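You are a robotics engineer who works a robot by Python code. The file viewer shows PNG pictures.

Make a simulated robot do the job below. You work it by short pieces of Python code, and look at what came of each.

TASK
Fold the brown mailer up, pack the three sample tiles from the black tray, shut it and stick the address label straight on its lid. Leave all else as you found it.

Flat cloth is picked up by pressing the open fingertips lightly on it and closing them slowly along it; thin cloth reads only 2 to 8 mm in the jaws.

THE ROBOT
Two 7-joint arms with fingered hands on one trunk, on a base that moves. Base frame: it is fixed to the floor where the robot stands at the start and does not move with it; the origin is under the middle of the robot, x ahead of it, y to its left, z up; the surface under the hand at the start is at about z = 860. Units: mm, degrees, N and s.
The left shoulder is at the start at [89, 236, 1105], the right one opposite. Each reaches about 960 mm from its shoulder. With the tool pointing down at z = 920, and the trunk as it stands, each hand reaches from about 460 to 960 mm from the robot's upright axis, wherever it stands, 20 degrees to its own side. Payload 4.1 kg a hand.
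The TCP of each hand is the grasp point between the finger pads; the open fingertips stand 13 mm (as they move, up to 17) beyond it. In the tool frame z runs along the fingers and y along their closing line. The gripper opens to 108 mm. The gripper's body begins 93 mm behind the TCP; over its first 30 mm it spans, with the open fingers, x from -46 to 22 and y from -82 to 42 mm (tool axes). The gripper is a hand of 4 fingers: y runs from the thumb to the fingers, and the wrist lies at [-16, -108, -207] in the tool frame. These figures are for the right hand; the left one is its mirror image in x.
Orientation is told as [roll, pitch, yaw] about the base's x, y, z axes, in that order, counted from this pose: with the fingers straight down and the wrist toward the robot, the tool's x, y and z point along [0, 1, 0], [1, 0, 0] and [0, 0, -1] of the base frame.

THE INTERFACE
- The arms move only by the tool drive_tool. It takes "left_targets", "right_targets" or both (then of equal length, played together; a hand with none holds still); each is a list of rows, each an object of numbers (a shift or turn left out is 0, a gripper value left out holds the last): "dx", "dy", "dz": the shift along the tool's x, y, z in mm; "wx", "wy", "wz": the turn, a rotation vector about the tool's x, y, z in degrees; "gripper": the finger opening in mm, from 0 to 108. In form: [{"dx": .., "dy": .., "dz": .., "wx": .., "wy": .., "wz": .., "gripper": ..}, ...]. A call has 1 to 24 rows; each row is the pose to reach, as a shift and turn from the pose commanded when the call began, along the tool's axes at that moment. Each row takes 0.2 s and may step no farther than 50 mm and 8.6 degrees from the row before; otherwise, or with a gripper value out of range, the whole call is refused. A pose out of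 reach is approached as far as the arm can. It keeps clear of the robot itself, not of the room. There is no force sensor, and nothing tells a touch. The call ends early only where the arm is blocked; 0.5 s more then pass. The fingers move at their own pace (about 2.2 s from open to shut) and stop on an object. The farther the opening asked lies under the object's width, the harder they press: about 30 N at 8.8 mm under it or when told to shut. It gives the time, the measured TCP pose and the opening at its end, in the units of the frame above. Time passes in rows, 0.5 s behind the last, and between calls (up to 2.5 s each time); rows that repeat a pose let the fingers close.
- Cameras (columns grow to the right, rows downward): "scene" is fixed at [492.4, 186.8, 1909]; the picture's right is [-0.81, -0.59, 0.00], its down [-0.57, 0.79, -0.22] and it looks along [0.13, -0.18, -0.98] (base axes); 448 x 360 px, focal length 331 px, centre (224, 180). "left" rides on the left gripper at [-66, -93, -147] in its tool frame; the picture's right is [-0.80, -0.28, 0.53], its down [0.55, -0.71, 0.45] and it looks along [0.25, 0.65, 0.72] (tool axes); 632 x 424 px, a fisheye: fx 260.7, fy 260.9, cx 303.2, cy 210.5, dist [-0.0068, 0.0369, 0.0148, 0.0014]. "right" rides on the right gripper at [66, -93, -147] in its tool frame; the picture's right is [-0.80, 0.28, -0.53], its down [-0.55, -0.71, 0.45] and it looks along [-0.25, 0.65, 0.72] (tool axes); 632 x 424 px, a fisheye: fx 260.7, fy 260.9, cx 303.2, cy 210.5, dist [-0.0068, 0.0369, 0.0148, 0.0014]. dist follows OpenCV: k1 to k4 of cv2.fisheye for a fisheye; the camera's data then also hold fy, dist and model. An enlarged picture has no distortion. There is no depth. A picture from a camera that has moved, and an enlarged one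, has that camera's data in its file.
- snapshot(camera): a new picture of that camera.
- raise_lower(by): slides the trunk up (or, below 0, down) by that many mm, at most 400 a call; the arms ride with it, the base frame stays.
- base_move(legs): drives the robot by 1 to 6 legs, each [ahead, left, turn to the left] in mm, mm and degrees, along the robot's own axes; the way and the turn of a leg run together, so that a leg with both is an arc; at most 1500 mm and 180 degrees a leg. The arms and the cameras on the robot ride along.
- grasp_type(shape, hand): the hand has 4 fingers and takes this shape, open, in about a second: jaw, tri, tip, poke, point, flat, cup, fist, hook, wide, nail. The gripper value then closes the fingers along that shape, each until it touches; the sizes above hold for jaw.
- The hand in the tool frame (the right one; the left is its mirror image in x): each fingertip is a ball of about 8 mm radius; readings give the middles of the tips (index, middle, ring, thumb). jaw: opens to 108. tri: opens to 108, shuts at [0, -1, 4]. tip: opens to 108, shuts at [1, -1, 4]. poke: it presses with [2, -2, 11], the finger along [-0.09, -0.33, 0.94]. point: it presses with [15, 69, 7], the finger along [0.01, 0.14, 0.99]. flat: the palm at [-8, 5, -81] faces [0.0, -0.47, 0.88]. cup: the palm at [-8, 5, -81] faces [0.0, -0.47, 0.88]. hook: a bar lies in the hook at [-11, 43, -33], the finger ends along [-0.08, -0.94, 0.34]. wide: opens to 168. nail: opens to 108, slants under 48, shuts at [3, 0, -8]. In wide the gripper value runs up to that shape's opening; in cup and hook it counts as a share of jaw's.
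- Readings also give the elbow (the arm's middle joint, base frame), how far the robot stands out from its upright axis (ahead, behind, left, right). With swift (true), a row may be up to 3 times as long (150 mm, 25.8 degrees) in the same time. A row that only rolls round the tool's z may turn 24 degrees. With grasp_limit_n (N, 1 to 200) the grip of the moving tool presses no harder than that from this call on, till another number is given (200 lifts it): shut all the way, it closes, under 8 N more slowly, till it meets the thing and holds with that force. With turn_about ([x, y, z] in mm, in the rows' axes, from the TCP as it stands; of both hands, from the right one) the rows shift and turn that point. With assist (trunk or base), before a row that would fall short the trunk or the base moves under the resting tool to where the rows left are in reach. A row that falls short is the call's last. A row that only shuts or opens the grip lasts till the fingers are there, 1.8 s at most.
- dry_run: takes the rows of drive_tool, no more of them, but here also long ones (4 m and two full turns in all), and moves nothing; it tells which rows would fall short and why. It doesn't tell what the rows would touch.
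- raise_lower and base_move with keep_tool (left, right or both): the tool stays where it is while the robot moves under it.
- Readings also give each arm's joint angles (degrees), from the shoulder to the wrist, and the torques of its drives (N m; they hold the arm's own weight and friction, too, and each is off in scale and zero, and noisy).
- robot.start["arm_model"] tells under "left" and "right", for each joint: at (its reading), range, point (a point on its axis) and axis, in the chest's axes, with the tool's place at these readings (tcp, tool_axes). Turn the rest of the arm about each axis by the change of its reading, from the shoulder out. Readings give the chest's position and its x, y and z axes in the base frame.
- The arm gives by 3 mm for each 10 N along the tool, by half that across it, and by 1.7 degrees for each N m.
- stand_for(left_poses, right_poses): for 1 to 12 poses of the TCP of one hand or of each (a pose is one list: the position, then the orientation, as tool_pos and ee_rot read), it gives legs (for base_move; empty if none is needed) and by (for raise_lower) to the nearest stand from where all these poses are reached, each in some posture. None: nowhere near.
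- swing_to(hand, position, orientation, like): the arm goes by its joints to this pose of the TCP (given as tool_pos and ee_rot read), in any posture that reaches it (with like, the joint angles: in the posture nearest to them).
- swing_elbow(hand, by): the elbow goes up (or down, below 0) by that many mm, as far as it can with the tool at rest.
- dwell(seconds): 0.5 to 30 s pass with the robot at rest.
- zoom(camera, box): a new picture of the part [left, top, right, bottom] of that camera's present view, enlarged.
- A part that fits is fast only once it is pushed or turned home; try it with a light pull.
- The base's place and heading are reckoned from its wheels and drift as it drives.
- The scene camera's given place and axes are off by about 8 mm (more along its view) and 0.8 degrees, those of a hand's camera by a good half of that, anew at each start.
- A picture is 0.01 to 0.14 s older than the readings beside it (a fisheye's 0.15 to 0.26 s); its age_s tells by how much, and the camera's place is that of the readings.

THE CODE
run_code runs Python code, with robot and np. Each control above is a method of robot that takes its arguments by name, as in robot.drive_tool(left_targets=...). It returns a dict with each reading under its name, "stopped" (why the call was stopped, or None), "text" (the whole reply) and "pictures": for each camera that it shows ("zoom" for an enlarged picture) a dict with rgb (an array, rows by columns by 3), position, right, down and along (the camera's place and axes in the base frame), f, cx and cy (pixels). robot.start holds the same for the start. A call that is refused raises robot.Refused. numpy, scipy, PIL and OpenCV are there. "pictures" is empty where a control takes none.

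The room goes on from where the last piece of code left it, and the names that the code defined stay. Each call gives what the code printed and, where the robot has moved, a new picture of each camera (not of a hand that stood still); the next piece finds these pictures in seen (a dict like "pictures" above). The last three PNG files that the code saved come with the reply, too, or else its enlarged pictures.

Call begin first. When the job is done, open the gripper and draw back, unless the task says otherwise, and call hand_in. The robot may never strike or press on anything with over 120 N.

Request:
begin()

```text
The code runs in /workdir/runs/start0.
time: 0.0
left_tool_pos: [581.0, 247.8, 1074.5]
left_ee_rot: [0.0, 0.1, 0.1]
left_width: 107.7
left_shape: jaw
left_fingertips: [[-8.7, 61.3, 3.5], [9.9, 61.7, 3.9], [28.5, 62.2, -0.5], [7.5, -61.2, 1.7]]
left_joint angles: [63.7, 64.5, -28.1, 130.6, 70.0, -105.3, 67.3]
left_joint torques: [17.44, 8.76, 8.65, -1.05, -1.47, 0.2, 0.11]
left_elbow: [340.5, 521.4, 1095.7]
right_tool_pos: [548.9, -199.4, 1152.7]
right_ee_rot: [0.1, 0.1, 0.0]
right_width: 107.5
right_shape: jaw
right_fingertips: [[9.3, 61.1, 4.2], [-9.9, 62.3, 3.6], [-27.7, 61.5, 0.1], [-7.2, -60.6, 1.8]]
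right_joint angles: [85.9, 66.1, -35.7, 106.8, -101.0, 105.5, -125.6]
right_joint torques: [16.6, 6.7, 9.19, -3.51, 0.33, -0.49, -0.1]
right_elbow: [356.9, -495.2, 1199.3]
trunk travel left (down, up): [-600.0, 340.0]
robot x, y, heading: [0.0, -1.3, 0.1]
stands out: [661.0, 289.0, 602.0, 577.0]
chest position: [4.7, 0.1, 1092.9]
chest axes: [[1.0, 0.0, -0.004], [0.0, 1.0, -0.0001], [0.004, 0.0001, 1.0]]
at 0 s; pictures: scene, right, left
```

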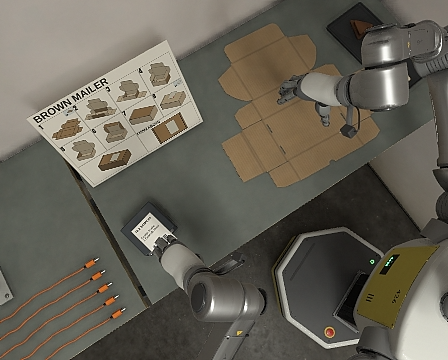

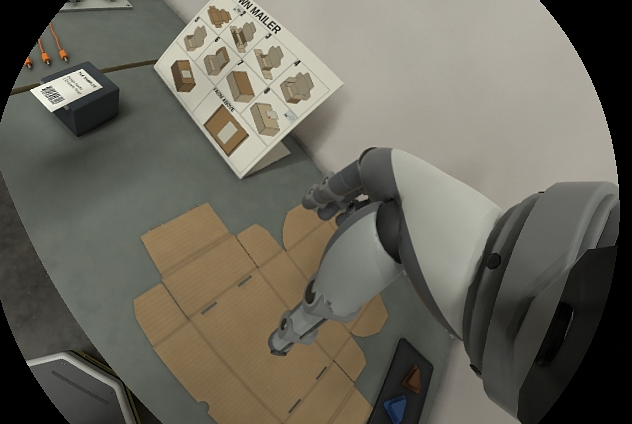

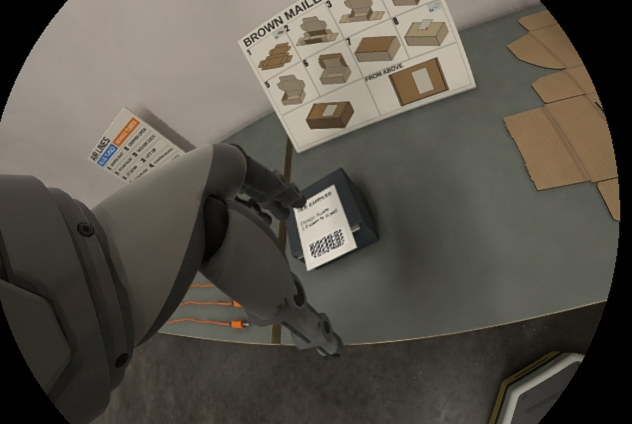

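```python
print(robot.start.keys())
for k,v in robot.start.items():
    if k not in('pictures','text'): print(k,v)
from PIL import Image
def save(p,name): Image.fromarray(p['rgb']).save(name)
r=robot.zoom(camera='scene',box=[20,35,210,190]); save(r['pictures']['zoom'],'a.png'); print({k:v for k,v in r['pictures']['zoom'].items() if k!='rgb'}, r['pictures']['zoom']['rgb'].shape)
r=robot.zoom(camera='left',box=[230,0,490,160]); save(r['pictures']['zoom'],'b.png')
r=robot.zoom(camera='scene',box=[205,0,405,200]); save(r['pictures']['zoom'],'c.png')
```

```text
dict_keys(['stopped', 'text', 'time', 'left_tool_pos', 'left_ee_rot', 'left_width', 'left_shape', 'left_fingertips', 'left_joint angles', 'left_joint torques', 'left_elbow', 'right_tool_pos', 'right_ee_rot', 'right_width', 'right_shape', 'right_fingertips', 'right_joint angles', 'right_joint torques', 'right_elbow', 'trunk travel left (down, up)', 'robot x, y, heading', 'stands out', 'chest position', 'chest axes', 'pictures', 'arm_model'])
stopped None
time 0.0
left_tool_pos [581.0, 247.8, 1074.5]
left_ee_rot [0.0, 0.1, 0.1]
left_width 107.7
left_shape jaw
left_fingertips [[-8.7, 61.3, 3.5], [9.9, 61.7, 3.9], [28.5, 62.2, -0.5], [7.5, -61.2, 1.7]]
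left_joint angles [63.7, 64.5, -28.1, 130.6, 70.0, -105.3, 67.3]
left_joint torques [17.44, 8.76, 8.65, -1.05, -1.47, 0.2, 0.11]
left_elbow [340.5, 521.4, 1095.7]
right_tool_pos [548.9, -199.4, 1152.7]
right_ee_rot [0.1, 0.1, 0.0]
right_width 107.5
right_shape jaw
right_fingertips [[9.3, 61.1, 4.2], [-9.9, 62.3, 3.6], [-27.7, 61.5, 0.1], [-7.2, -60.6, 1.8]]
right_joint angles [85.9, 66.1, -35.7, 106.8, -101.0, 105.5, -125.6]
right_joint torques [16.6, 6.7, 9.19, -3.51, 0.33, -0.49, -0.1]
right_elbow [356.9, -495.2, 1199.3]
trunk travel left (down, up) [-600.0, 340.0]
robot x, y, heading [0.0, -1.3, 0.1]
stands out [661.0, 289.0, 602.0, 577.0]
chest position [4.7, 0.1, 1092.9]
chest axes [[1.0, 0.0, -0.004], [0.0, 1.0, -0.0001], [0.004, 0.0001, 1.0]]
arm_model {'left': {'at': [63.68, 64.54, -28.09, 130.64, 70.02, -105.34, 67.29], 'range': [[-66.0, 170.0], [-23.0, 147.0], [-147.0, 147.0], [2.0, 144.0], [-164.0, 164.0], [-115.0, 115.0], [-172.0, 172.0]], 'point': [[65.6, 165.5, 0.6], [85.1, 235.5, 12.2], [154.9, 326.5, 4.5], [339.8, 523.0, 2.9], [382.9, 437.9, 58.0], [461.0, 263.3, 192.4], [494.4, 263.3, 148.7]], 'axis': [[0.0012, -0.9553, -0.2956], [0.4399, -0.265, 0.858], [-0.6075, -0.7915, 0.0671], [0.3763, -0.3612, -0.8532], [-0.135, 0.8897, -0.4362], [-0.7328, -0.386, -0.5604], [-0.6074, -0.0002, 0.7944]], 'slides': [False, False, False, False, False, False, False], 'tcp': [570.7, 247.1, -13.8], 'tool_axes': [[0.0, 1.0, 0.0002], [1.0, 0.0, 0.007], [0.007, 0.0002, -1.0]]}, 'right': {'at': [85.91, 66.15, -35.67, 106.84, -101.0, 105.52, -125.64], 'range': [[-66.0, 170.0], [-23.0, 147.0], [-147.0, 147.0], [2.0, 144.0], [-164.0, 164.0], [-115.0, 115.0], [-172.0, 172.0]], 'point': [[65.6, -165.8, 0.5], [87.2, -233.4, 19.9], [162.4, -317.8, 40.7], [353.3, -495.8, 109.0], [407.5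, -429.8, 178.8], [429.1, -216.1, 270.9], [462.5, -216.0, 227.2]], 'axis': [[-0.0012, -0.9554, 0.2954], [-0.0676, -0.2947, -0.9532], [0.6542, -0.7344, 0.1806], [-0.5726, -0.3249, 0.7527], [0.2834, 0.7831, 0.5536], [-0.646, 0.5826, -0.4933], [0.6072, 0.0004, -0.7946]], 'slides': [False, False, False, False, False, False, False], 'tcp': [538.7, -199.8, 64.7], 'tool_axes': [[-0.0003, 1.0, 0.0002], [1.0, 0.0003, 0.0067], [0.0067, 0.0002, -1.0]]}}
{'position': array([ 492.4,  186.8, 1909. ]), 'right': array([-0.8098, -0.5867,  0.    ]), 'down': array([-0.5722,  0.7898, -0.221 ]), 'along': array([ 0.1297, -0.179 , -0.9753]), 'f': 769.5, 'cx': 477.2, 'cy': 336.8, 'age_s': 0.073} (360, 448, 3)
at 0 s; pictures: a.png, b.png, c.png
```

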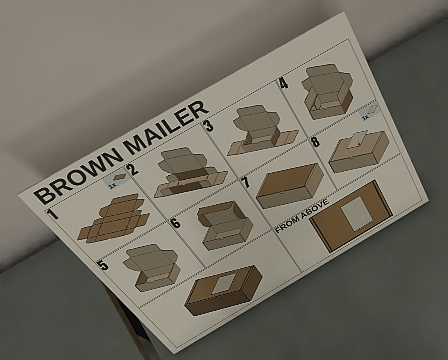

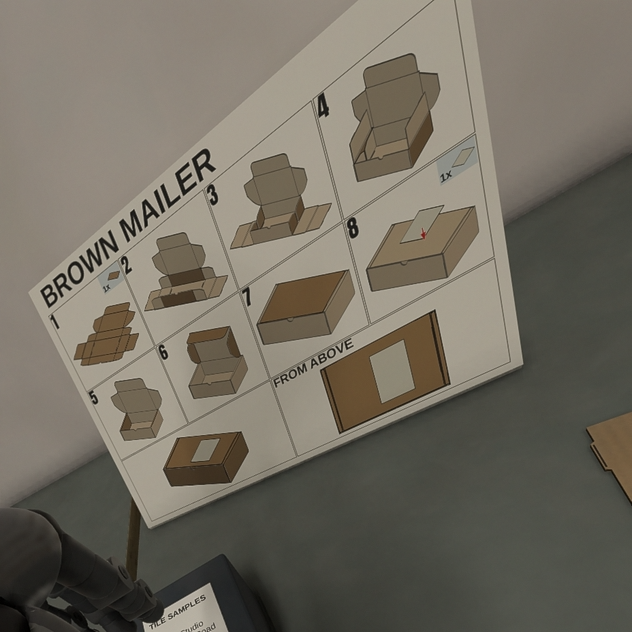

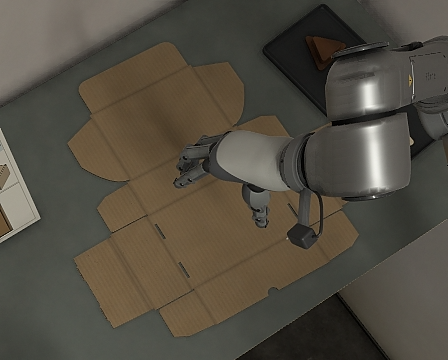

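```python
r=robot.zoom(camera='left',box=[245,5,355,115]); save(r['pictures']['zoom'],'a.png')
r=robot.zoom(camera='left',box=[330,0,460,100]); save(r['pictures']['zoom'],'b.png')
r=robot.zoom(camera='right',box=[150,0,350,180]); save(r['pictures']['zoom'],'c.png')
```

```text
at 0 s; pictures: a.png, b.png, c.png
```

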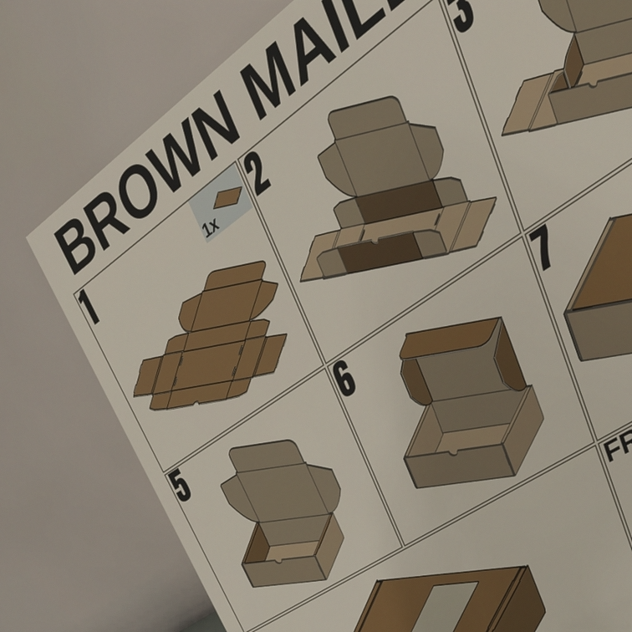

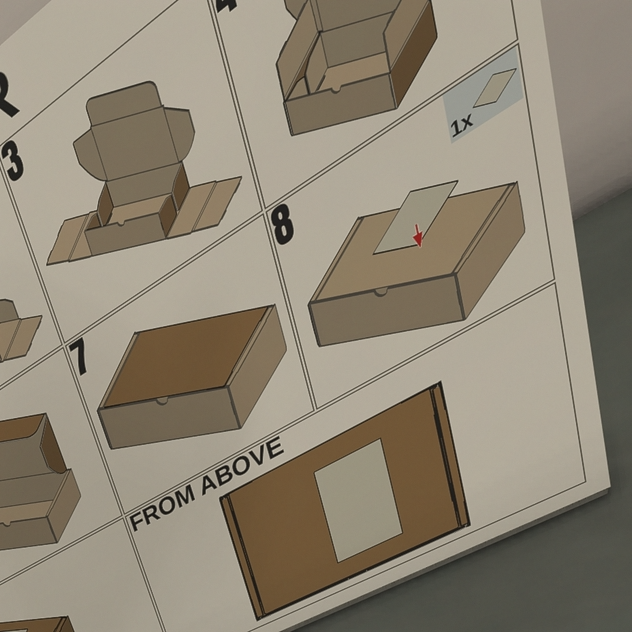

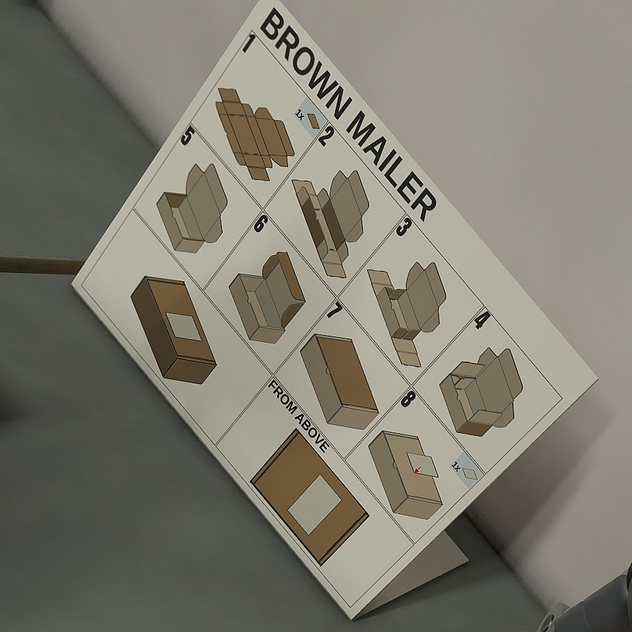

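```python
import time, cv2
from scipy.spatial.transform import Rotation as Rot, Slerp
from PIL import ImageDraw
np.set_printoptions(precision=1,suppress=True,linewidth=150)
R0=np.array([[0,1,0],[1,0,0],[0,0,-1.]]).T
def rpy2R(r): return Rot.from_euler('xyz',r,degrees=True).as_matrix()@R0
def R2rpy(R): return Rot.from_matrix(R@R0.T).as_euler('xyz',degrees=True)
S={'last':robot.start}
CMD={h:(np.array(robot.start[h+'_tool_pos']),rpy2R(robot.start[h+'_ee_rot'])) for h in('left','right')}
def meas(h,r=None):
    r=r or S['last']; return np.array(r[h+'_tool_pos']),rpy2R(r[h+'_ee_rot'])
def sync(h=None):
    for k in ([h] if h else ['left','right']): CMD[k]=meas(k)
def interp(p0,Ra,p1,Rb,step,astep,nmin=1):
    rv=Rot.from_matrix(Ra.T@Rb).as_rotvec()
    n=int(max(nmin,np.ceil(np.linalg.norm(p1-p0)/step),np.ceil(np.degrees(np.linalg.norm(rv))/astep)))
    return [(p0+(p1-p0)*(i/n),Ra@Rot.from_rotvec(rv*i/n).as_matrix()) for i in range(1,n+1)]
def rows_for(h,poses,grips=None):
    p0,Ra=CMD[h]; out=[]
    for i,(p,R) in enumerate(poses):
        d=Ra.T@(p-p0); w=np.degrees(Rot.from_matrix(Ra.T@R).as_rotvec())
        row=dict(dx=float(d[0]),dy=float(d[1]),dz=float(d[2]),wx=float(w[0]),wy=float(w[1]),wz=float(w[2]))
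        if grips is not None and grips[i] is not None: row['gripper']=float(grips[i])
        out.append(row)
    return out
def play(L=None,Rr=None,gL=None,gR=None,quiet=False,**kw):
    n=max(len(L or []),len(Rr or []))
    if L: L=list(L)+[L[-1]]*(n-len(L))
    if Rr: Rr=list(Rr)+[Rr[-1]]*(n-len(Rr))
    def gg(g):
        if g is None: return [None]*n
        if np.isscalar(g): return [g]*n
        return list(g)+[g[-1]]*(n-len(g))
    gL=gg(gL); gR=gg(gR)
    for i in range(0,n,24):
        a=dict(kw)
        if L: a['left_targets']=rows_for('left',L[i:i+24],gL[i:i+24])
        if Rr: a['right_targets']=rows_for('right',Rr[i:i+24],gR[i:i+24])
        r=robot.drive_tool(**a); S['last']=r
        if L: CMD['left']=L[i:i+24][-1]
        if Rr: CMD['right']=Rr[i:i+24][-1]
        if r['stopped']:
            print('STOPPED',r['stopped']); print(r['text'][:600]); 
            if L: sync('left')
            if Rr: sync('right')
            return r
    if not quiet:
        for h,P in (('left',L),('right',Rr)):
            if P:
                p,R=meas(h); e=np.degrees(Rot.from_matrix(R@CMD[h][1].T).as_rotvec())
                print(h,'pos',p,'rpy',np.array(r[h+'_ee_rot']),'err',p-CMD[h][0],e,'w',r[h+'_width'])
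    return r
def path(h,wps,step=40,astep=8):
    p0,Ra=CMD[h]; out=[]
    for p,R in wps:
        p=p0 if p is None else np.array(p,float); R=Ra if R is None else (np.array(R) if np.ndim(R)==2 else rpy2R(R))
        out+=interp(p0,Ra,p,R,step,astep); p0,Ra=p,R
    return out
def go(h,p=None,R=None,g=None,step=40,astep=8,**kw):
    P=path(h,[(p,R)],step,astep)
    return play(L=P,gL=g,**kw) if h=='left' else play(Rr=P,gR=g,**kw)
def gow(h,wps,g=None,step=40,astep=8,**kw):
    P=path(h,wps,step,astep)
    return play(L=P,gL=g,**kw) if h=='left' else play(Rr=P,gR=g,**kw)
def project(pic,P):
    P=np.atleast_2d(np.array(P,float)); d=P-pic['position']
    x=d@pic['right']; y=d@pic['down']; z=d@pic['along']
    if pic.get('dist') is not None and np.any(pic.get('dist')):
        r=np.hypot(x,y); th=np.arctan2(r,z); k=pic['dist']
        td=th*(1+k[0]*th**2+k[1]*th**4+k[2]*th**6+k[3]*th**8)
        return np.c_[pic['cx']+pic['f']*td*x/np.maximum(r,1e-9),pic['cy']+pic.get('fy',pic['f'])*td*y/np.maximum(r,1e-9)]
    return np.c_[pic['cx']+pic['f']*x/z,pic['cy']+pic['f']*y/z]
def ray(pic,uv):
    x=(uv[0]-pic['cx'])/pic['f']; y=(uv[1]-pic['cy'])/pic.get('fy',pic['f'])
    if pic.get('dist') is not None and np.any(pic.get('dist')):
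        td=np.hypot(x,y); th=td; k=pic['dist']
        for _ in range(30): th=td/(1+k[0]*th**2+k[1]*th**4+k[2]*th**6+k[3]*th**8)
        v=np.array([np.sin(th)*x/max(td,1e-9),np.sin(th)*y/max(td,1e-9),np.cos(th)])
    else: v=np.array([x,y,1.])
    d=v[0]*pic['right']+v[1]*pic['down']+v[2]*pic['along']; return d/np.linalg.norm(d)
def onz(pic,uv,z):
    d=ray(pic,uv); return pic['position']+d*(z-pic['position'][2])/d[2]
def tri(*obs):
    A=np.zeros((3,3)); b=np.zeros(3)
    for pic,uv in obs:
        d=ray(pic,uv); M=np.eye(3)-np.outer(d,d); A+=M; b+=M@pic['position']
    P=np.linalg.solve(A,b)
    return P,[float(np.linalg.norm(np.cross(P-pic['position'],ray(pic,uv)))) for pic,uv in obs]
def ortho(pic,xr,yr,z,s=2,grid=50,name=None):
    xs=np.arange(xr[1],xr[0],-1/s); ys=np.arange(yr[1],yr[0],-1/s)
    X,Y=np.meshgrid(xs,ys,indexing='ij'); uv=project(pic,np.c_[X.ravel(),Y.ravel(),np.full(X.size,z)])
    im=cv2.remap(pic['rgb'],uv[:,0].reshape(X.shape).astype('f4'),uv[:,1].reshape(X.shape).astype('f4'),cv2.INTER_CUBIC)
    I=Image.fromarray(im); D=ImageDraw.Draw(I,'RGBA')
    if grid:
        for x in np.arange(np.ceil(xr[0]/grid)*grid,xr[1],grid):
            v=(xr[1]-x)*s; D.line([(0,v),(I.width,v)],fill=(0,255,255,60)); D.text((2,v),str(int(x)),fill=(0,255,255,255))
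        for y in np.arange(np.ceil(yr[0]/grid)*grid,yr[1],grid):
            u=(yr[1]-y)*s; D.line([(u,0),(u,I.height)],fill=(0,255,255,60)); D.text((u+2,2),str(int(y)),fill=(0,255,255,255))
    if name: I.save(name)
    return I
print({k:v for k,v in robot.start['pictures']['right'].items() if k!='rgb'})
ortho(robot.start['pictures']['scene'],(300,1050),(-600,600),860,s=1,name='a.png')
r=go('right',[480,-420,1200],[0,0,0])
print(r['text'])
```

```text
{'position': array([ 454.8, -132.2, 1300.9]), 'right': array([ 0.3, -0.8,  0.5]), 'down': array([-0.7, -0.5, -0.4]), 'along': array([ 0.6, -0.2, -0.7]), 'f': 260.7, 'cx': 303.2, 'cy': 210.5, 'fy': 260.9, 'dist': array([-0.,  0.,  0.,  0.]), 'model': 'fisheye', 'age_s': 0.23}
right pos [ 476.3 -420.7 1201.7] rpy [0.1 0.1 0. ] err [-3.7 -0.7  1.7] [ 0.1  0.1 -0. ] w 107.5
time: 2.4
left_tool_pos: [578.5, 246.6, 1074.3]
left_ee_rot: [0.0, 0.1, 0.1]
left_width: 107.7
left_shape: jaw
left_fingertips: [[-8.7, 61.3, 3.5], [9.9, 61.7, 3.9], [28.5, 62.2, -0.5], [7.5, -61.2, 1.7]]
left_joint angles: [63.6, 64.5, -28.2, 130.5, 69.9, -105.2, 67.2]
left_joint torques: [17.36, 8.41, 8.24, -1.36, -1.4, 0.28, 0.1]
left_elbow: [340.5, 521.4, 1095.7]
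right_tool_pos: [476.3, -420.7, 1201.7]
right_ee_rot: [0.1, 0.1, 0.0]
right_width: 107.5
right_shape: jaw
right_fingertips: [[9.3, 61.1, 4.2], [-9.9, 62.3, 3.6], [-27.7, 61.5, 0.1], [-7.2, -60.6, 1.8]]
right_joint angles: [66.4, 103.4, -25.5, 100.3, -79.5, 90.3, -157.1]
right_joint torques: [8.05, 10.5, 8.58, -3.96, 0.89, -0.74, -0.11]
right_elbow: [135.8, -596.0, 1229.3]
right joints allow a turn about the tool's z of: [40.0, -10.0]
trunk travel left (down, up): [-600.0, 340.0]
robot x, y, heading: [0.0, -1.3, 0.1]
stands out: [661.0, 289.0, 601.0, 670.0]
chest position: [2.2, -0.4, 1093.5]
chest axes: [[1.0, -0.0001, -0.0032], [0.0001, 1.0, 0.0006], [0.0032, -0.0006, 1.0]]
at 2 s; pictures: scene, right, a.png
```

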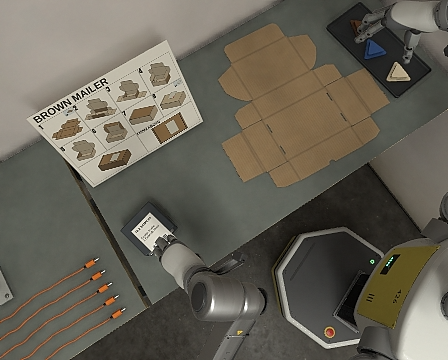

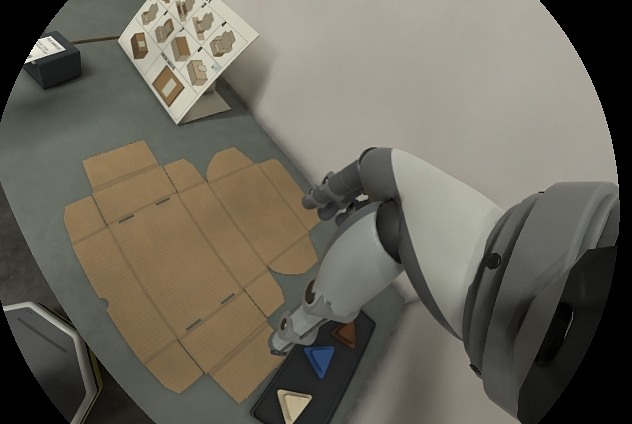

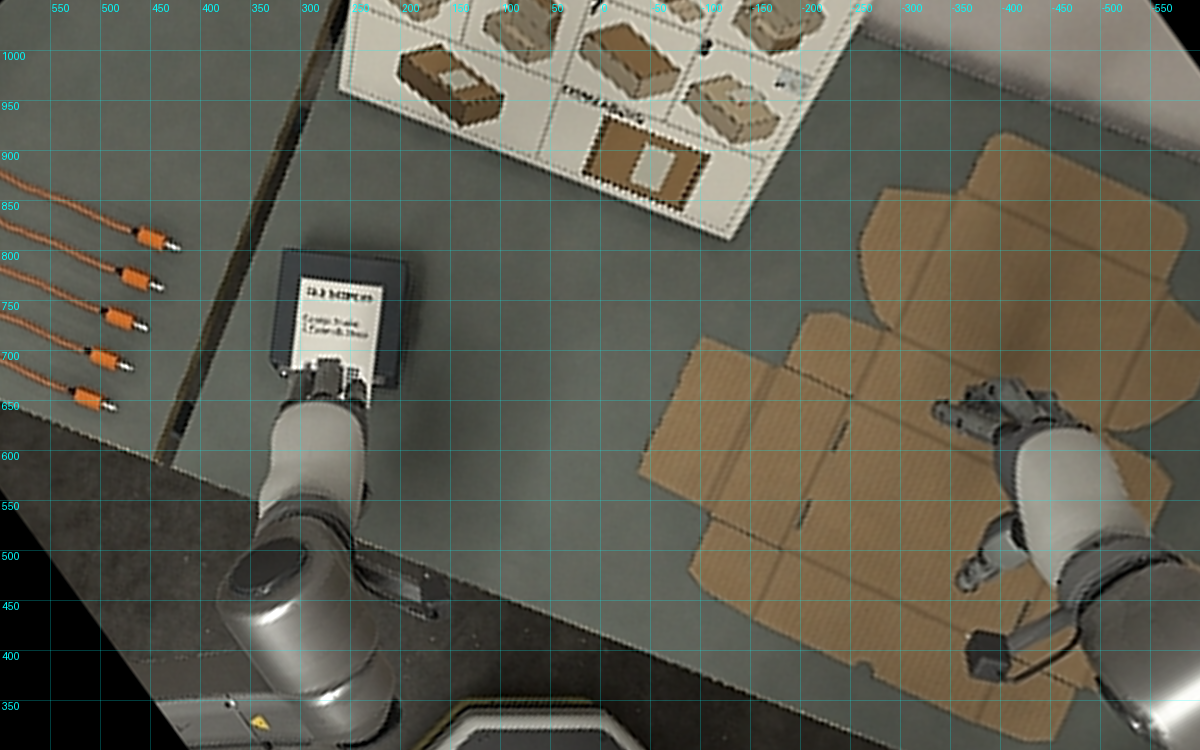

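```python
def mosaic(xr,yr,z,s=2,zf=4,cam='scene',grid=50,name=None,T=None):
    base=robot.snapshot(camera=cam)['pictures'][cam]
    H,W=base['rgb'].shape[:2]
    xs=np.arange(xr[1],xr[0],-1/s); ys=np.arange(yr[1],yr[0],-1/s)
    X,Y=np.meshgrid(xs,ys,indexing='ij'); P=np.c_[X.ravel(),Y.ravel(),np.full(X.size,z)]
    if T is not None: P=T(P)
    uv=project(base,P); out=np.zeros((X.size,3),'u1'); done=np.zeros(X.size,bool)
    u0,v0=np.maximum(uv.min(0),0); u1,v1=np.minimum(uv.max(0),[W,H])
    bw,bh=W/zf,H/zf
    if cam!='scene': bh=bw
    for a in np.arange(u0,u1,bw*.9):
        for b in np.arange(v0,v1,bh*.9):
            a_=min(a,W-bw); b_=min(b,H-bh)
            m=(uv[:,0]>=a_)&(uv[:,0]<=a_+bw)&(uv[:,1]>=b_)&(uv[:,1]<=b_+bh)&~done
            if not m.any(): continue
            zp=robot.zoom(camera=cam,box=[int(a_),int(b_),int(a_+bw),int(b_+bh)])['pictures']['zoom']
            q=project(zp,P); h,w=zp['rgb'].shape[:2]
            m=(q[:,0]>=1)&(q[:,0]<w-2)&(q[:,1]>=1)&(q[:,1]<h-2)&~done
            im=cv2.remap(zp['rgb'],q[:,0].reshape(X.shape).astype('f4'),q[:,1].reshape(X.shape).astype('f4'),cv2.INTER_CUBIC).reshape(-1,3)
            out[m]=im[m]; done|=m
    I=Image.fromarray(out.reshape(X.shape+(3,))); D=ImageDraw.Draw(I,'RGBA')
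    if grid:
        for x in np.arange(np.ceil(xr[0]/grid)*grid,xr[1],grid):
            v=(xr[1]-x)*s; D.line([(0,v),(I.width,v)],fill=(0,255,255,40)); D.text((2,v),str(int(x)),fill=(0,255,255,255))
        for y in np.arange(np.ceil(yr[0]/grid)*grid,yr[1],grid):
            u=(yr[1]-y)*s; D.line([(u,0),(u,I.height)],fill=(0,255,255,40)); D.text((u+2,2),str(int(y)),fill=(0,255,255,255))
    if name: I.save(name)
    return I
t=time.time()
mosaic((250,950),(-850,0),860,s=1.6,name='a.png'); print(time.time()-t)
ortho(seen['right'],(250,950),(-850,0),860,s=1.6,name='b.png')
pR1=seen['right']; pS1=seen['scene']
```

```text
17.727186918258667
at 2 s; pictures: a.png, b.png
```

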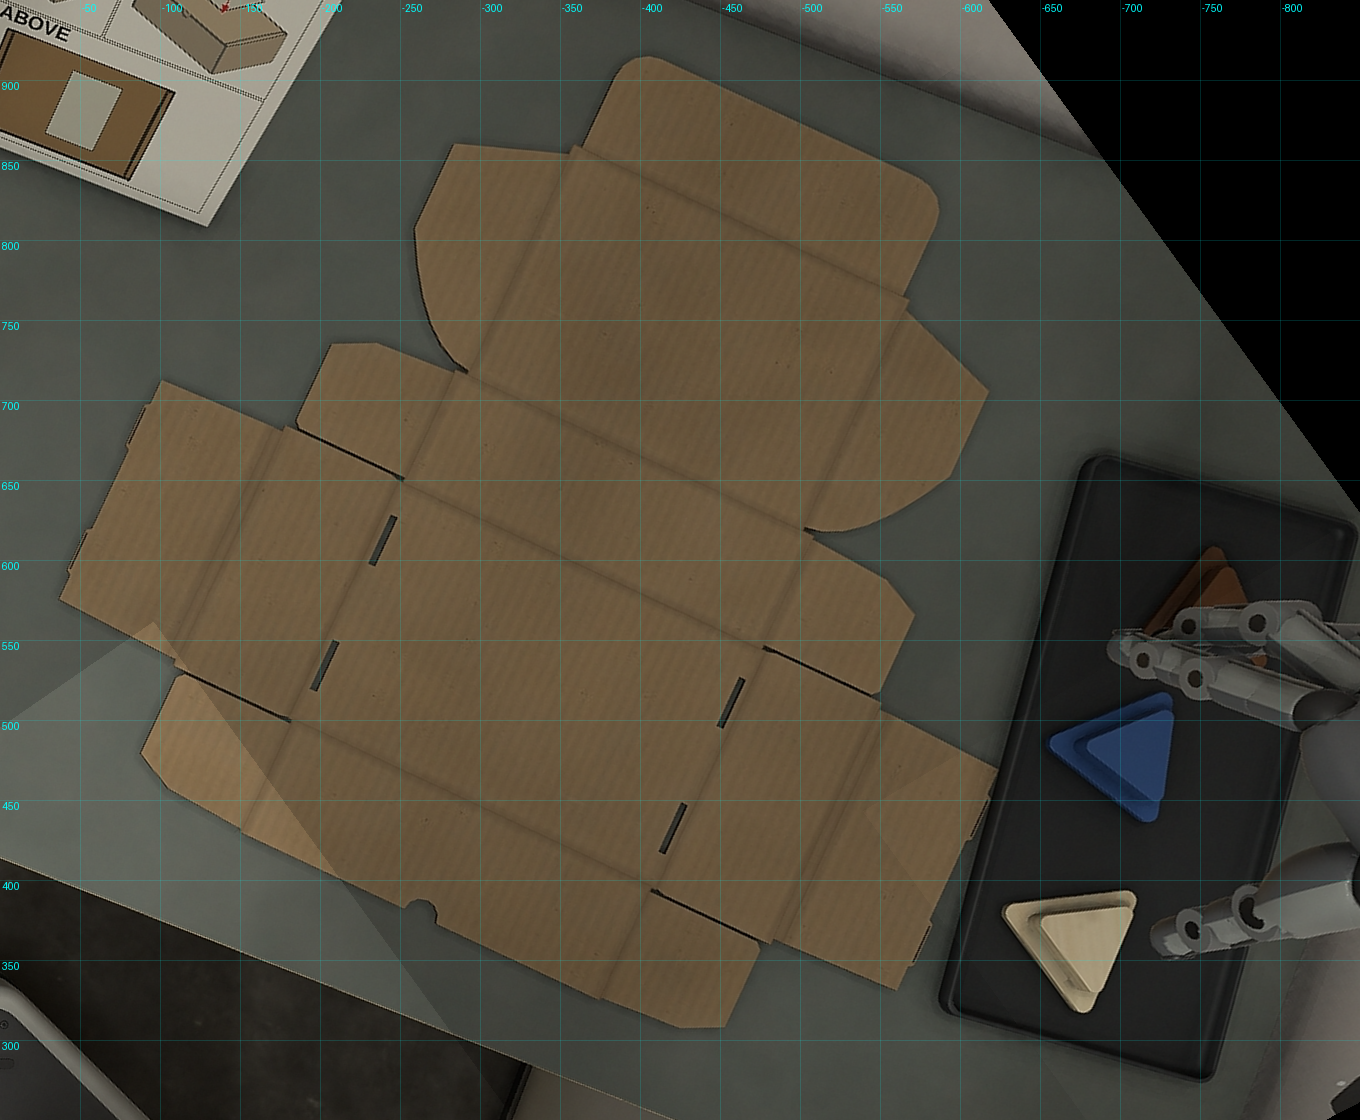

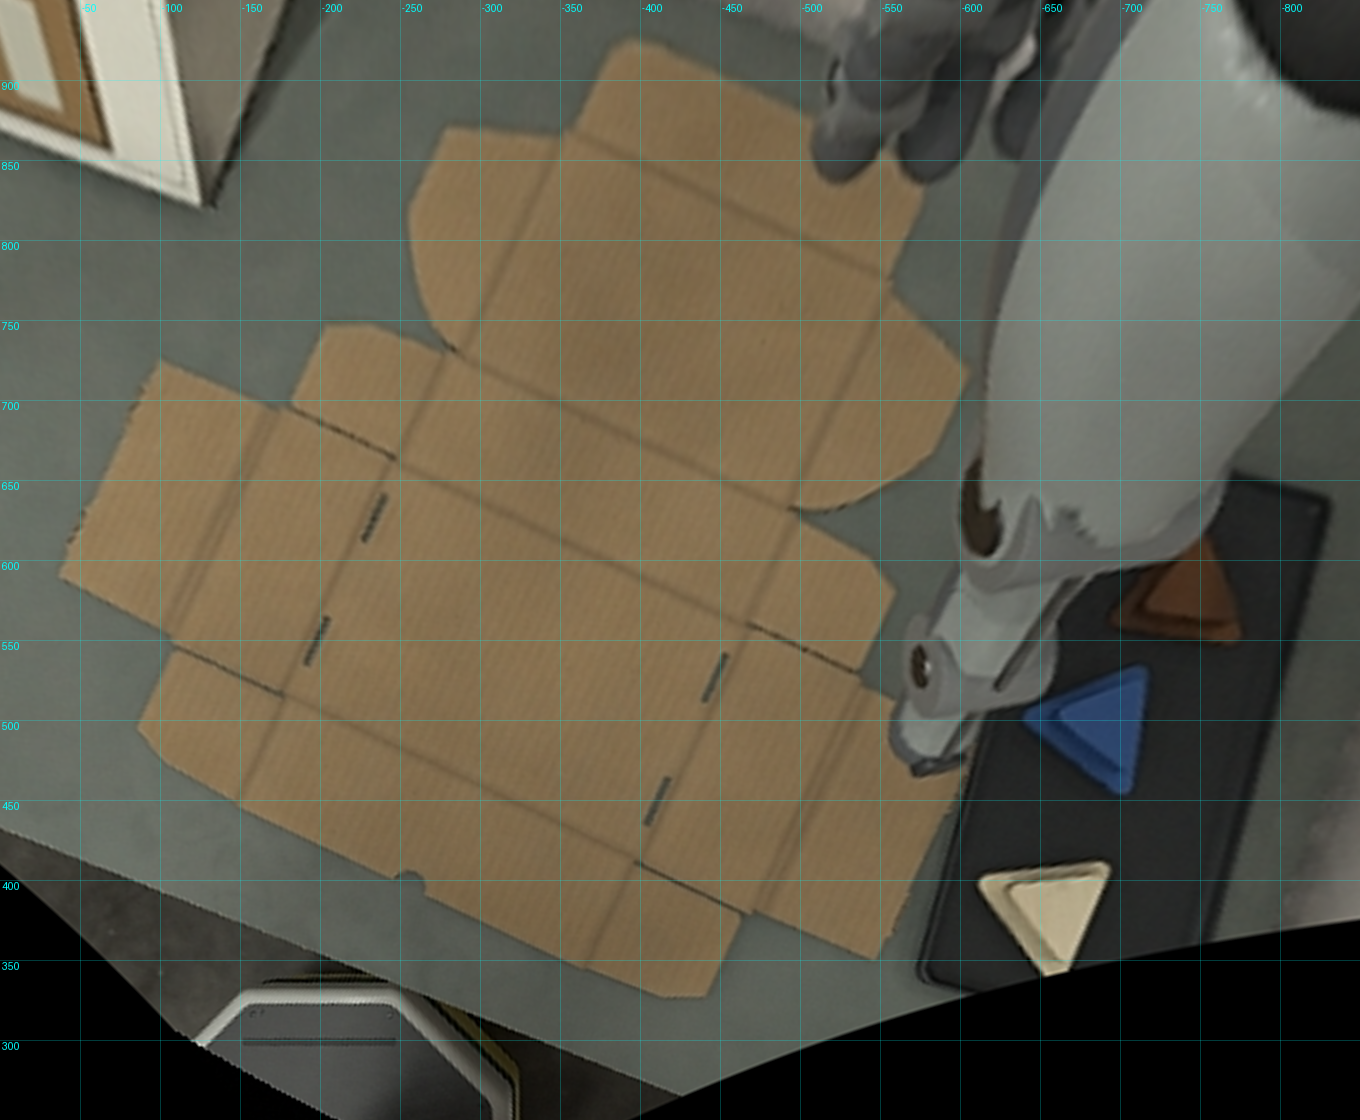

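```python
r=go('right',[540,-170,1130],[0,0,0])
print(r['right_elbow'],r['stands out'])
d=robot.dry_run(right_targets=[dict(dz=100,wz=-60)]); print(d['text']); print(d.keys())
r=robot.base_move(legs=[[10,60,0],[0,0,-25]]); S['last']=r; sync(); print(r['text'])
```

```text
right pos [ 538.  -168.8 1130.4] rpy [0.1 0.1 0. ] err [-2.   1.2  0.4] [ 0.1  0.1 -0. ] w 107.5
[362.8, -489.4, 1214.0] [661.0, 289.0, 602.0, 564.0]
right hand would fall short: row 1 (row 1: joint 7 at its end (1 is at the shoulder); short by 20.0 mm and 12.0 degrees; another posture of the arm reaches the last pose; with assist the robot looks for a place from which the rows are in reach)
right fingertips at the last pose, as now bent (base frame): [[561.0, -113.0, 1027.0], [578.0, -122.0, 1027.0], [593.0, -131.0, 1031.0], [513.0, -227.0, 1029.0]]
dict_keys(['stopped', 'text', 'right hand would fall short', 'right fingertips at the last pose, as now bent (base frame)', 'pictures'])
time: 7.3
left_tool_pos: [640.0, 40.4, 1075.4]
left_ee_rot: [-0.1, 0.1, -25.0]
left_width: 107.7
left_shape: jaw
left_fingertips: [[-8.7, 61.3, 3.5], [9.9, 61.7, 3.9], [28.5, 62.2, -0.5], [7.5, -61.2, 1.7]]
left_joint angles: [63.6, 64.5, -28.1, 130.7, 69.9, -105.3, 67.3]
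left_joint torques: [17.07, 8.97, 8.62, -1.07, -1.42, 0.3, 0.1]
left_elbow: [541.2, 389.4, 1096.0]
right_tool_pos: [427.3, -321.1, 1129.9]
right_ee_rot: [-0.1, 0.1, -25.0]
right_width: 107.5
right_shape: jaw
right_fingertips: [[9.3, 61.1, 4.2], [-9.9, 62.3, 3.6], [-27.7, 61.5, 0.1], [-7.2, -60.6, 1.8]]
right_joint angles: [89.0, 65.4, -42.7, 110.8, -100.1, 102.0, -118.7]
right_joint torques: [17.07, 6.13, 8.96, -4.05, 0.26, -0.34, -0.04]
right_elbow: [133.6, -535.3, 1216.6]
trunk travel left (down, up): [-601.0, 339.0]
robot x, y, heading: [7.8, 58.8, -24.9]
stands out: [661.0, 289.0, 603.0, 564.0]
chest position: [14.9, 56.8, 1093.7]
chest axes: [[0.9072, -0.4208, -0.004], [0.4208, 0.9072, -0.0008], [0.0039, -0.001, 1.0]]
at 7 s; pictures: scene, right, left
```

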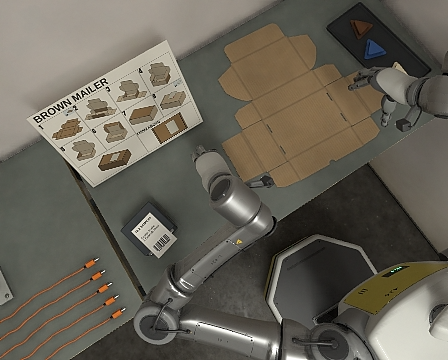

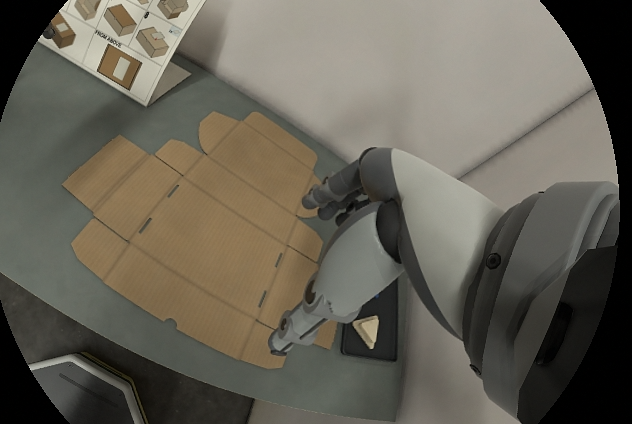

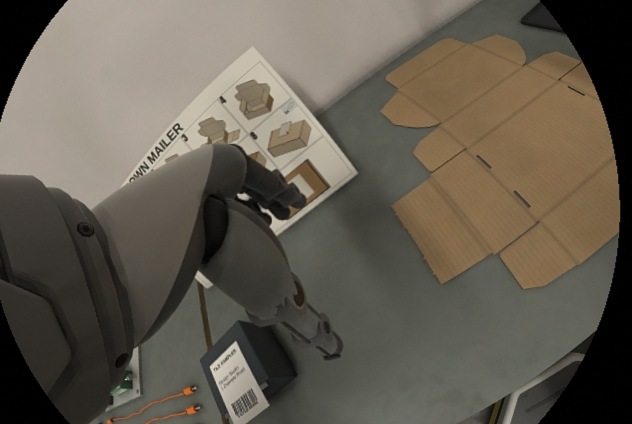

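```python
WO=np.array([7.8,58.8,0]); WR=Rot.from_euler('z',-25,degrees=True).as_matrix()
def toW(p): return (np.array(p,float)-WO)@WR
def toB(p): return np.array(p,float)@WR.T+WO
def meas(h,r=None):
    r=r or S['last']; return toW(r[h+'_tool_pos']),WR.T@rpy2R(r[h+'_ee_rot'])
sync()
CAL={c:np.zeros(6) for c in('scene','left','right')}   # camera-frame shift and rotvec(deg)
def W(pic,cam,cal=None):
    q=dict(pic); q['raw']=pic; q['cam']=cam
    c=CAL[cam] if cal is None else cal
    A=WR.T@np.c_[pic['right'],pic['down'],pic['along']]; p=toW(pic['position'])
    return q|dict(A0=A,p0=p)|adj(A,p,c)
def adj(A,p,c):
    B=A@Rot.from_rotvec(np.radians(c[3:])).as_matrix()
    return dict(position=p+A@c[:3],right=B[:,0],down=B[:,1],along=B[:,2])
def snap(cam): return W(robot.snapshot(camera=cam)['pictures'][cam],cam)
def zoom(cam,box,name=None):
    p=W(robot.zoom(camera=cam,box=[int(round(b)) for b in box])['pictures']['zoom'],cam)
    if name: save(p,name)
    return p
def report(h):
    r=S['last']; p,R=meas(h); e=np.degrees(Rot.from_matrix(R@CMD[h][1].T).as_rotvec())
    print(h,'pos',p,'rpy',R2rpy(R),'err',p-CMD[h][0],e,'w',r[h+'_width'],'elb',toW(r[h+'_elbow']).round(),'q',np.round(r[h+'_joint angles']))
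def play(L=None,Rr=None,gL=None,gR=None,quiet=False,**kw):
    n=max(len(L or []),len(Rr or []))
    if L: L=list(L)+[L[-1]]*(n-len(L))
    if Rr: Rr=list(Rr)+[Rr[-1]]*(n-len(Rr))
    def gg(g):
        if g is None: return [None]*n
        if np.isscalar(g): return [g]*n
        return list(g)+[g[-1]]*(n-len(g))
    gL=gg(gL); gR=gg(gR)
    for i in range(0,n,24):
        a=dict(kw)
        if L: a['left_targets']=rows_for('left',L[i:i+24],gL[i:i+24])
        if Rr: a['right_targets']=rows_for('right',Rr[i:i+24],gR[i:i+24])
        r=robot.drive_tool(**a); S['last']=r
        if L: CMD['left']=L[i:i+24][-1]
        if Rr: CMD['right']=Rr[i:i+24][-1]
        short=[k for k in r if 'short' in k]
        if r['stopped'] or short:
            print('STOPPED',r['stopped'],[(k,r[k]) for k in short])
            for h,P in (('left',L),('right',Rr)):
                if P: report(h); sync(h)
            raise RuntimeError('stopped')
    if not quiet:
        for h,P in (('left',L),('right',Rr)):
            if P: report(h)
    return r
def tips(h):
    p,R=meas(h); return p+np.array(S['last'][h+'_fingertips'])@R.T
def shape(h,s):
    S['last']=robot.grasp_type(shape=s,hand=h); print(h,s,S['last'][h+'_fingertips'],S['last'][h+'_width'])
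# arm model
AM=robot.start['arm_model']
def fk(h,q,chest=None):
    m=AM[h]; R=np.eye(3); t=np.zeros(3); pts=[]; axs=[]
    for i in range(7):
        a=np.array(m['axis'][i]); a=a/np.linalg.norm(a); c=np.array(m['point'][i])
        pts.append(R@c+t); axs.append(R@a)
        Q=cv2.Rodrigues(a*np.radians(q[i]-m['at'][i]))[0]
        t=R@(c-Q@c)+t; R=R@Q
    p=R@np.array(m['tcp'])+t; Rt=R@np.array(m['tool_axes']).T
    cp,cR=chest or get_chest()
    return cp+cR@p,cR@Rt,cp+np.array(pts)@cR.T,np.array(axs)@cR.T
def get_chest(): return toW(S['last']['chest position']),WR.T@np.array(S['last']['chest axes']).T
for h in('left','right'):
    p,R,pts,_=fk(h,S['last'][h+'_joint angles']); print(p,meas(h)[0],R2rpy(R),pts[3],toW(S['last'][h+'_elbow']))
pL2=W(seen['left'],'left'); pR2=W(seen['right'],'right'); pS2=W(seen['scene'],'scene')
z1=zoom('left',[380,150,540,310],'a.png'); z2=zoom('left',[370,20,530,180],'b.png'); z3=zoom('right',[50,170,250,370],'c.png')
```

```text
[ 577.5  249.2 1076.9] [ 580.7  250.5 1075.4] [-0.  -0.2  0.1] [ 346.1  524.9 1094.3] [ 343.7  525.  1096. ]
[ 536.7 -167.3 1131.8] [ 540.7 -167.  1129.9] [-0.  -0.1  0.2] [ 367.1 -484.7 1212.5] [ 365.1 -485.3 1216.6]
at 7 s; pictures: a.png, b.png, c.png
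```

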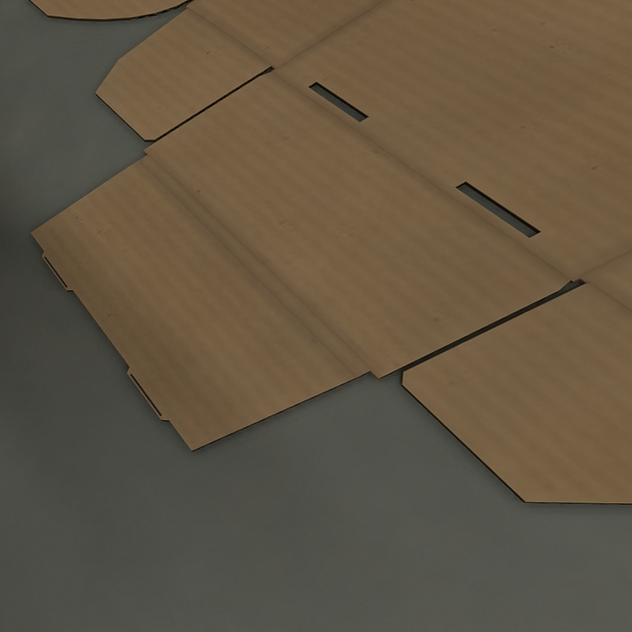

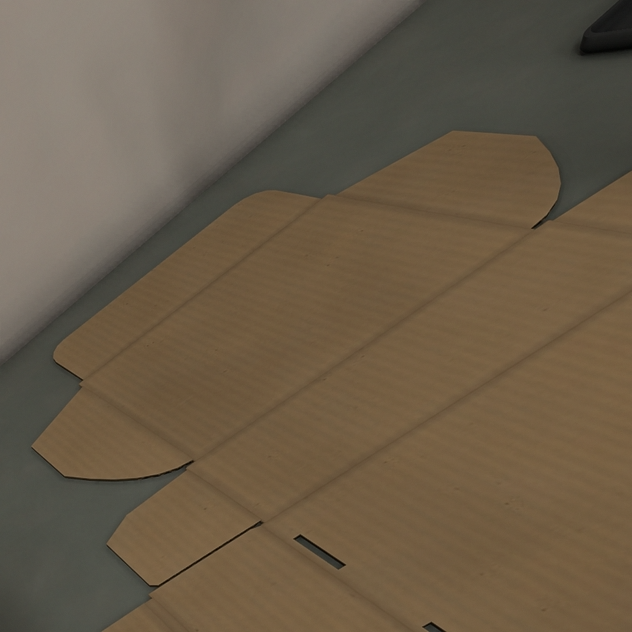

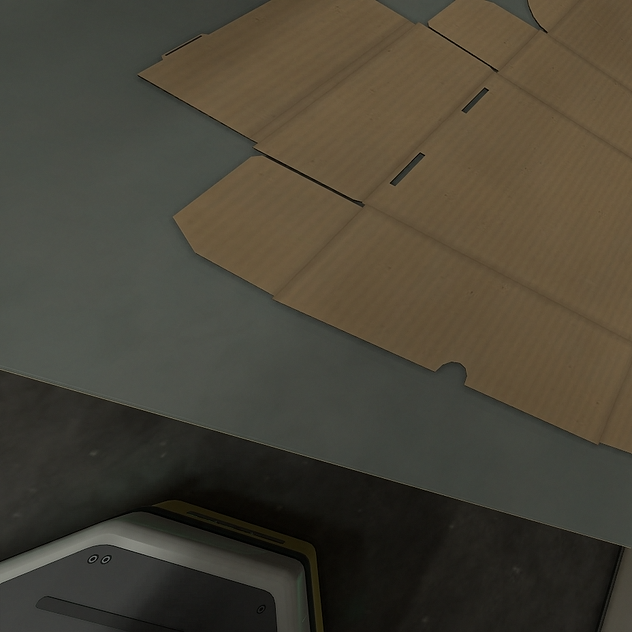

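```python
_=robot.raise_lower(by=150,keep_tool='both'); S['last']=_; sync(); report('left'); report('right'); print(_['stands out'])
def mosaic(xr,yr,z,s=2,zf=4,cam='scene',grid=50,name=None):
    base=snap(cam); H,Wd=base['rgb'].shape[:2]
    xs=np.arange(xr[1],xr[0],-1/s); ys=np.arange(yr[1],yr[0],-1/s)
    X,Y=np.meshgrid(xs,ys,indexing='ij'); P=np.c_[X.ravel(),Y.ravel(),np.full(X.size,z)]
    uv=project(base,P); out=np.zeros((X.size,3),'u1'); done=np.zeros(X.size,bool)
    u0,v0=np.maximum(uv.min(0),0); u1,v1=np.minimum(uv.max(0),[Wd,H])
    bw,bh=Wd/zf,H/zf
    if cam!='scene': bh=bw
    na=max(1,int(np.ceil((u1-u0-bw*.05)/(bw*.9)))); nb=max(1,int(np.ceil((v1-v0-bh*.05)/(bh*.9))))
    for a in np.linspace(u0-2,u1+2-bw,na):
        for b in np.linspace(v0-2,v1+2-bh,nb):
            a_=np.clip(a,0,Wd-bw); b_=np.clip(b,0,H-bh)
            m=(uv[:,0]>=a_)&(uv[:,0]<=a_+bw)&(uv[:,1]>=b_)&(uv[:,1]<=b_+bh)&~done
            if not m.any(): continue
            zp=zoom(cam,[a_,b_,a_+bw,b_+bh])
            q=project(zp,P); h,w=zp['rgb'].shape[:2]
            m=(q[:,0]>=1)&(q[:,0]<w-2)&(q[:,1]>=1)&(q[:,1]<h-2)&~done
            im=cv2.remap(zp['rgb'],q[:,0].reshape(X.shape).astype('f4'),q[:,1].reshape(X.shape).astype('f4'),cv2.INTER_CUBIC).reshape(-1,3)
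            out[m]=im[m]; done|=m
    raw=out.reshape(X.shape+(3,))
    I=Image.fromarray(raw.copy()); D=ImageDraw.Draw(I,'RGBA')
    if grid:
        for x in np.arange(np.ceil(xr[0]/grid)*grid,xr[1],grid):
            v=(xr[1]-x)*s; D.line([(0,v),(I.width,v)],fill=(0,255,255,40)); D.text((2,v),str(int(x)),fill=(0,255,255,255))
        for y in np.arange(np.ceil(yr[0]/grid)*grid,yr[1],grid):
            u=(yr[1]-y)*s; D.line([(u,0),(u,I.height)],fill=(0,255,255,40)); D.text((u+2,2),str(int(y)),fill=(0,255,255,255))
    if name: I.save(name)
    return dict(img=raw,xr=xr,yr=yr,z=z,s=s,base=base)
go('left',[560,300,1100],[0,0,0])
go('right',[430,-330,1130],[0,0,0])
XR=(400,1050); YR=(-450,200)
MS=mosaic(XR,YR,862,s=2,name='a.png')
```

```text
left pos [ 580.4  250.3 1074.9] rpy [-0.1  0.1  0. ] err [0. 0. 0.] [0. 0. 0.] w 107.7 elb [ 303.  538. 1154.] q [ 46.  62. -36. 135.  50. -94.  68.]
right pos [ 540.4 -167.1 1129.9] rpy [-0.1  0.2  0.1] err [0. 0. 0.] [0. 0. 0.] w 107.5 elb [ 363. -505. 1286.] q [  74.   65.  -48.  122. -113.   92. -111.]
[661.0, 289.0, 615.0, 582.0]
left pos [ 555.9  299.4 1099.5] rpy [-0.1  0.1  0.1] err [-4.1 -0.6 -0.5] [-0.1  0.1  0.1] w 107.7 elb [ 257.  575. 1183.] q [ 41.  71. -28. 138.  57. -91.  65.]
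right pos [ 432.2 -329.5 1129.6] rpy [0.1 0.  0.3] err [ 2.2  0.5 -0.4] [0.1 0.  0.3] w 107.5 elb [ 108. -596. 1380.] q [  52.  110.  -39.  135.  -96.   61. -127.]
at 13 s; pictures: scene, right, left, a.png
```

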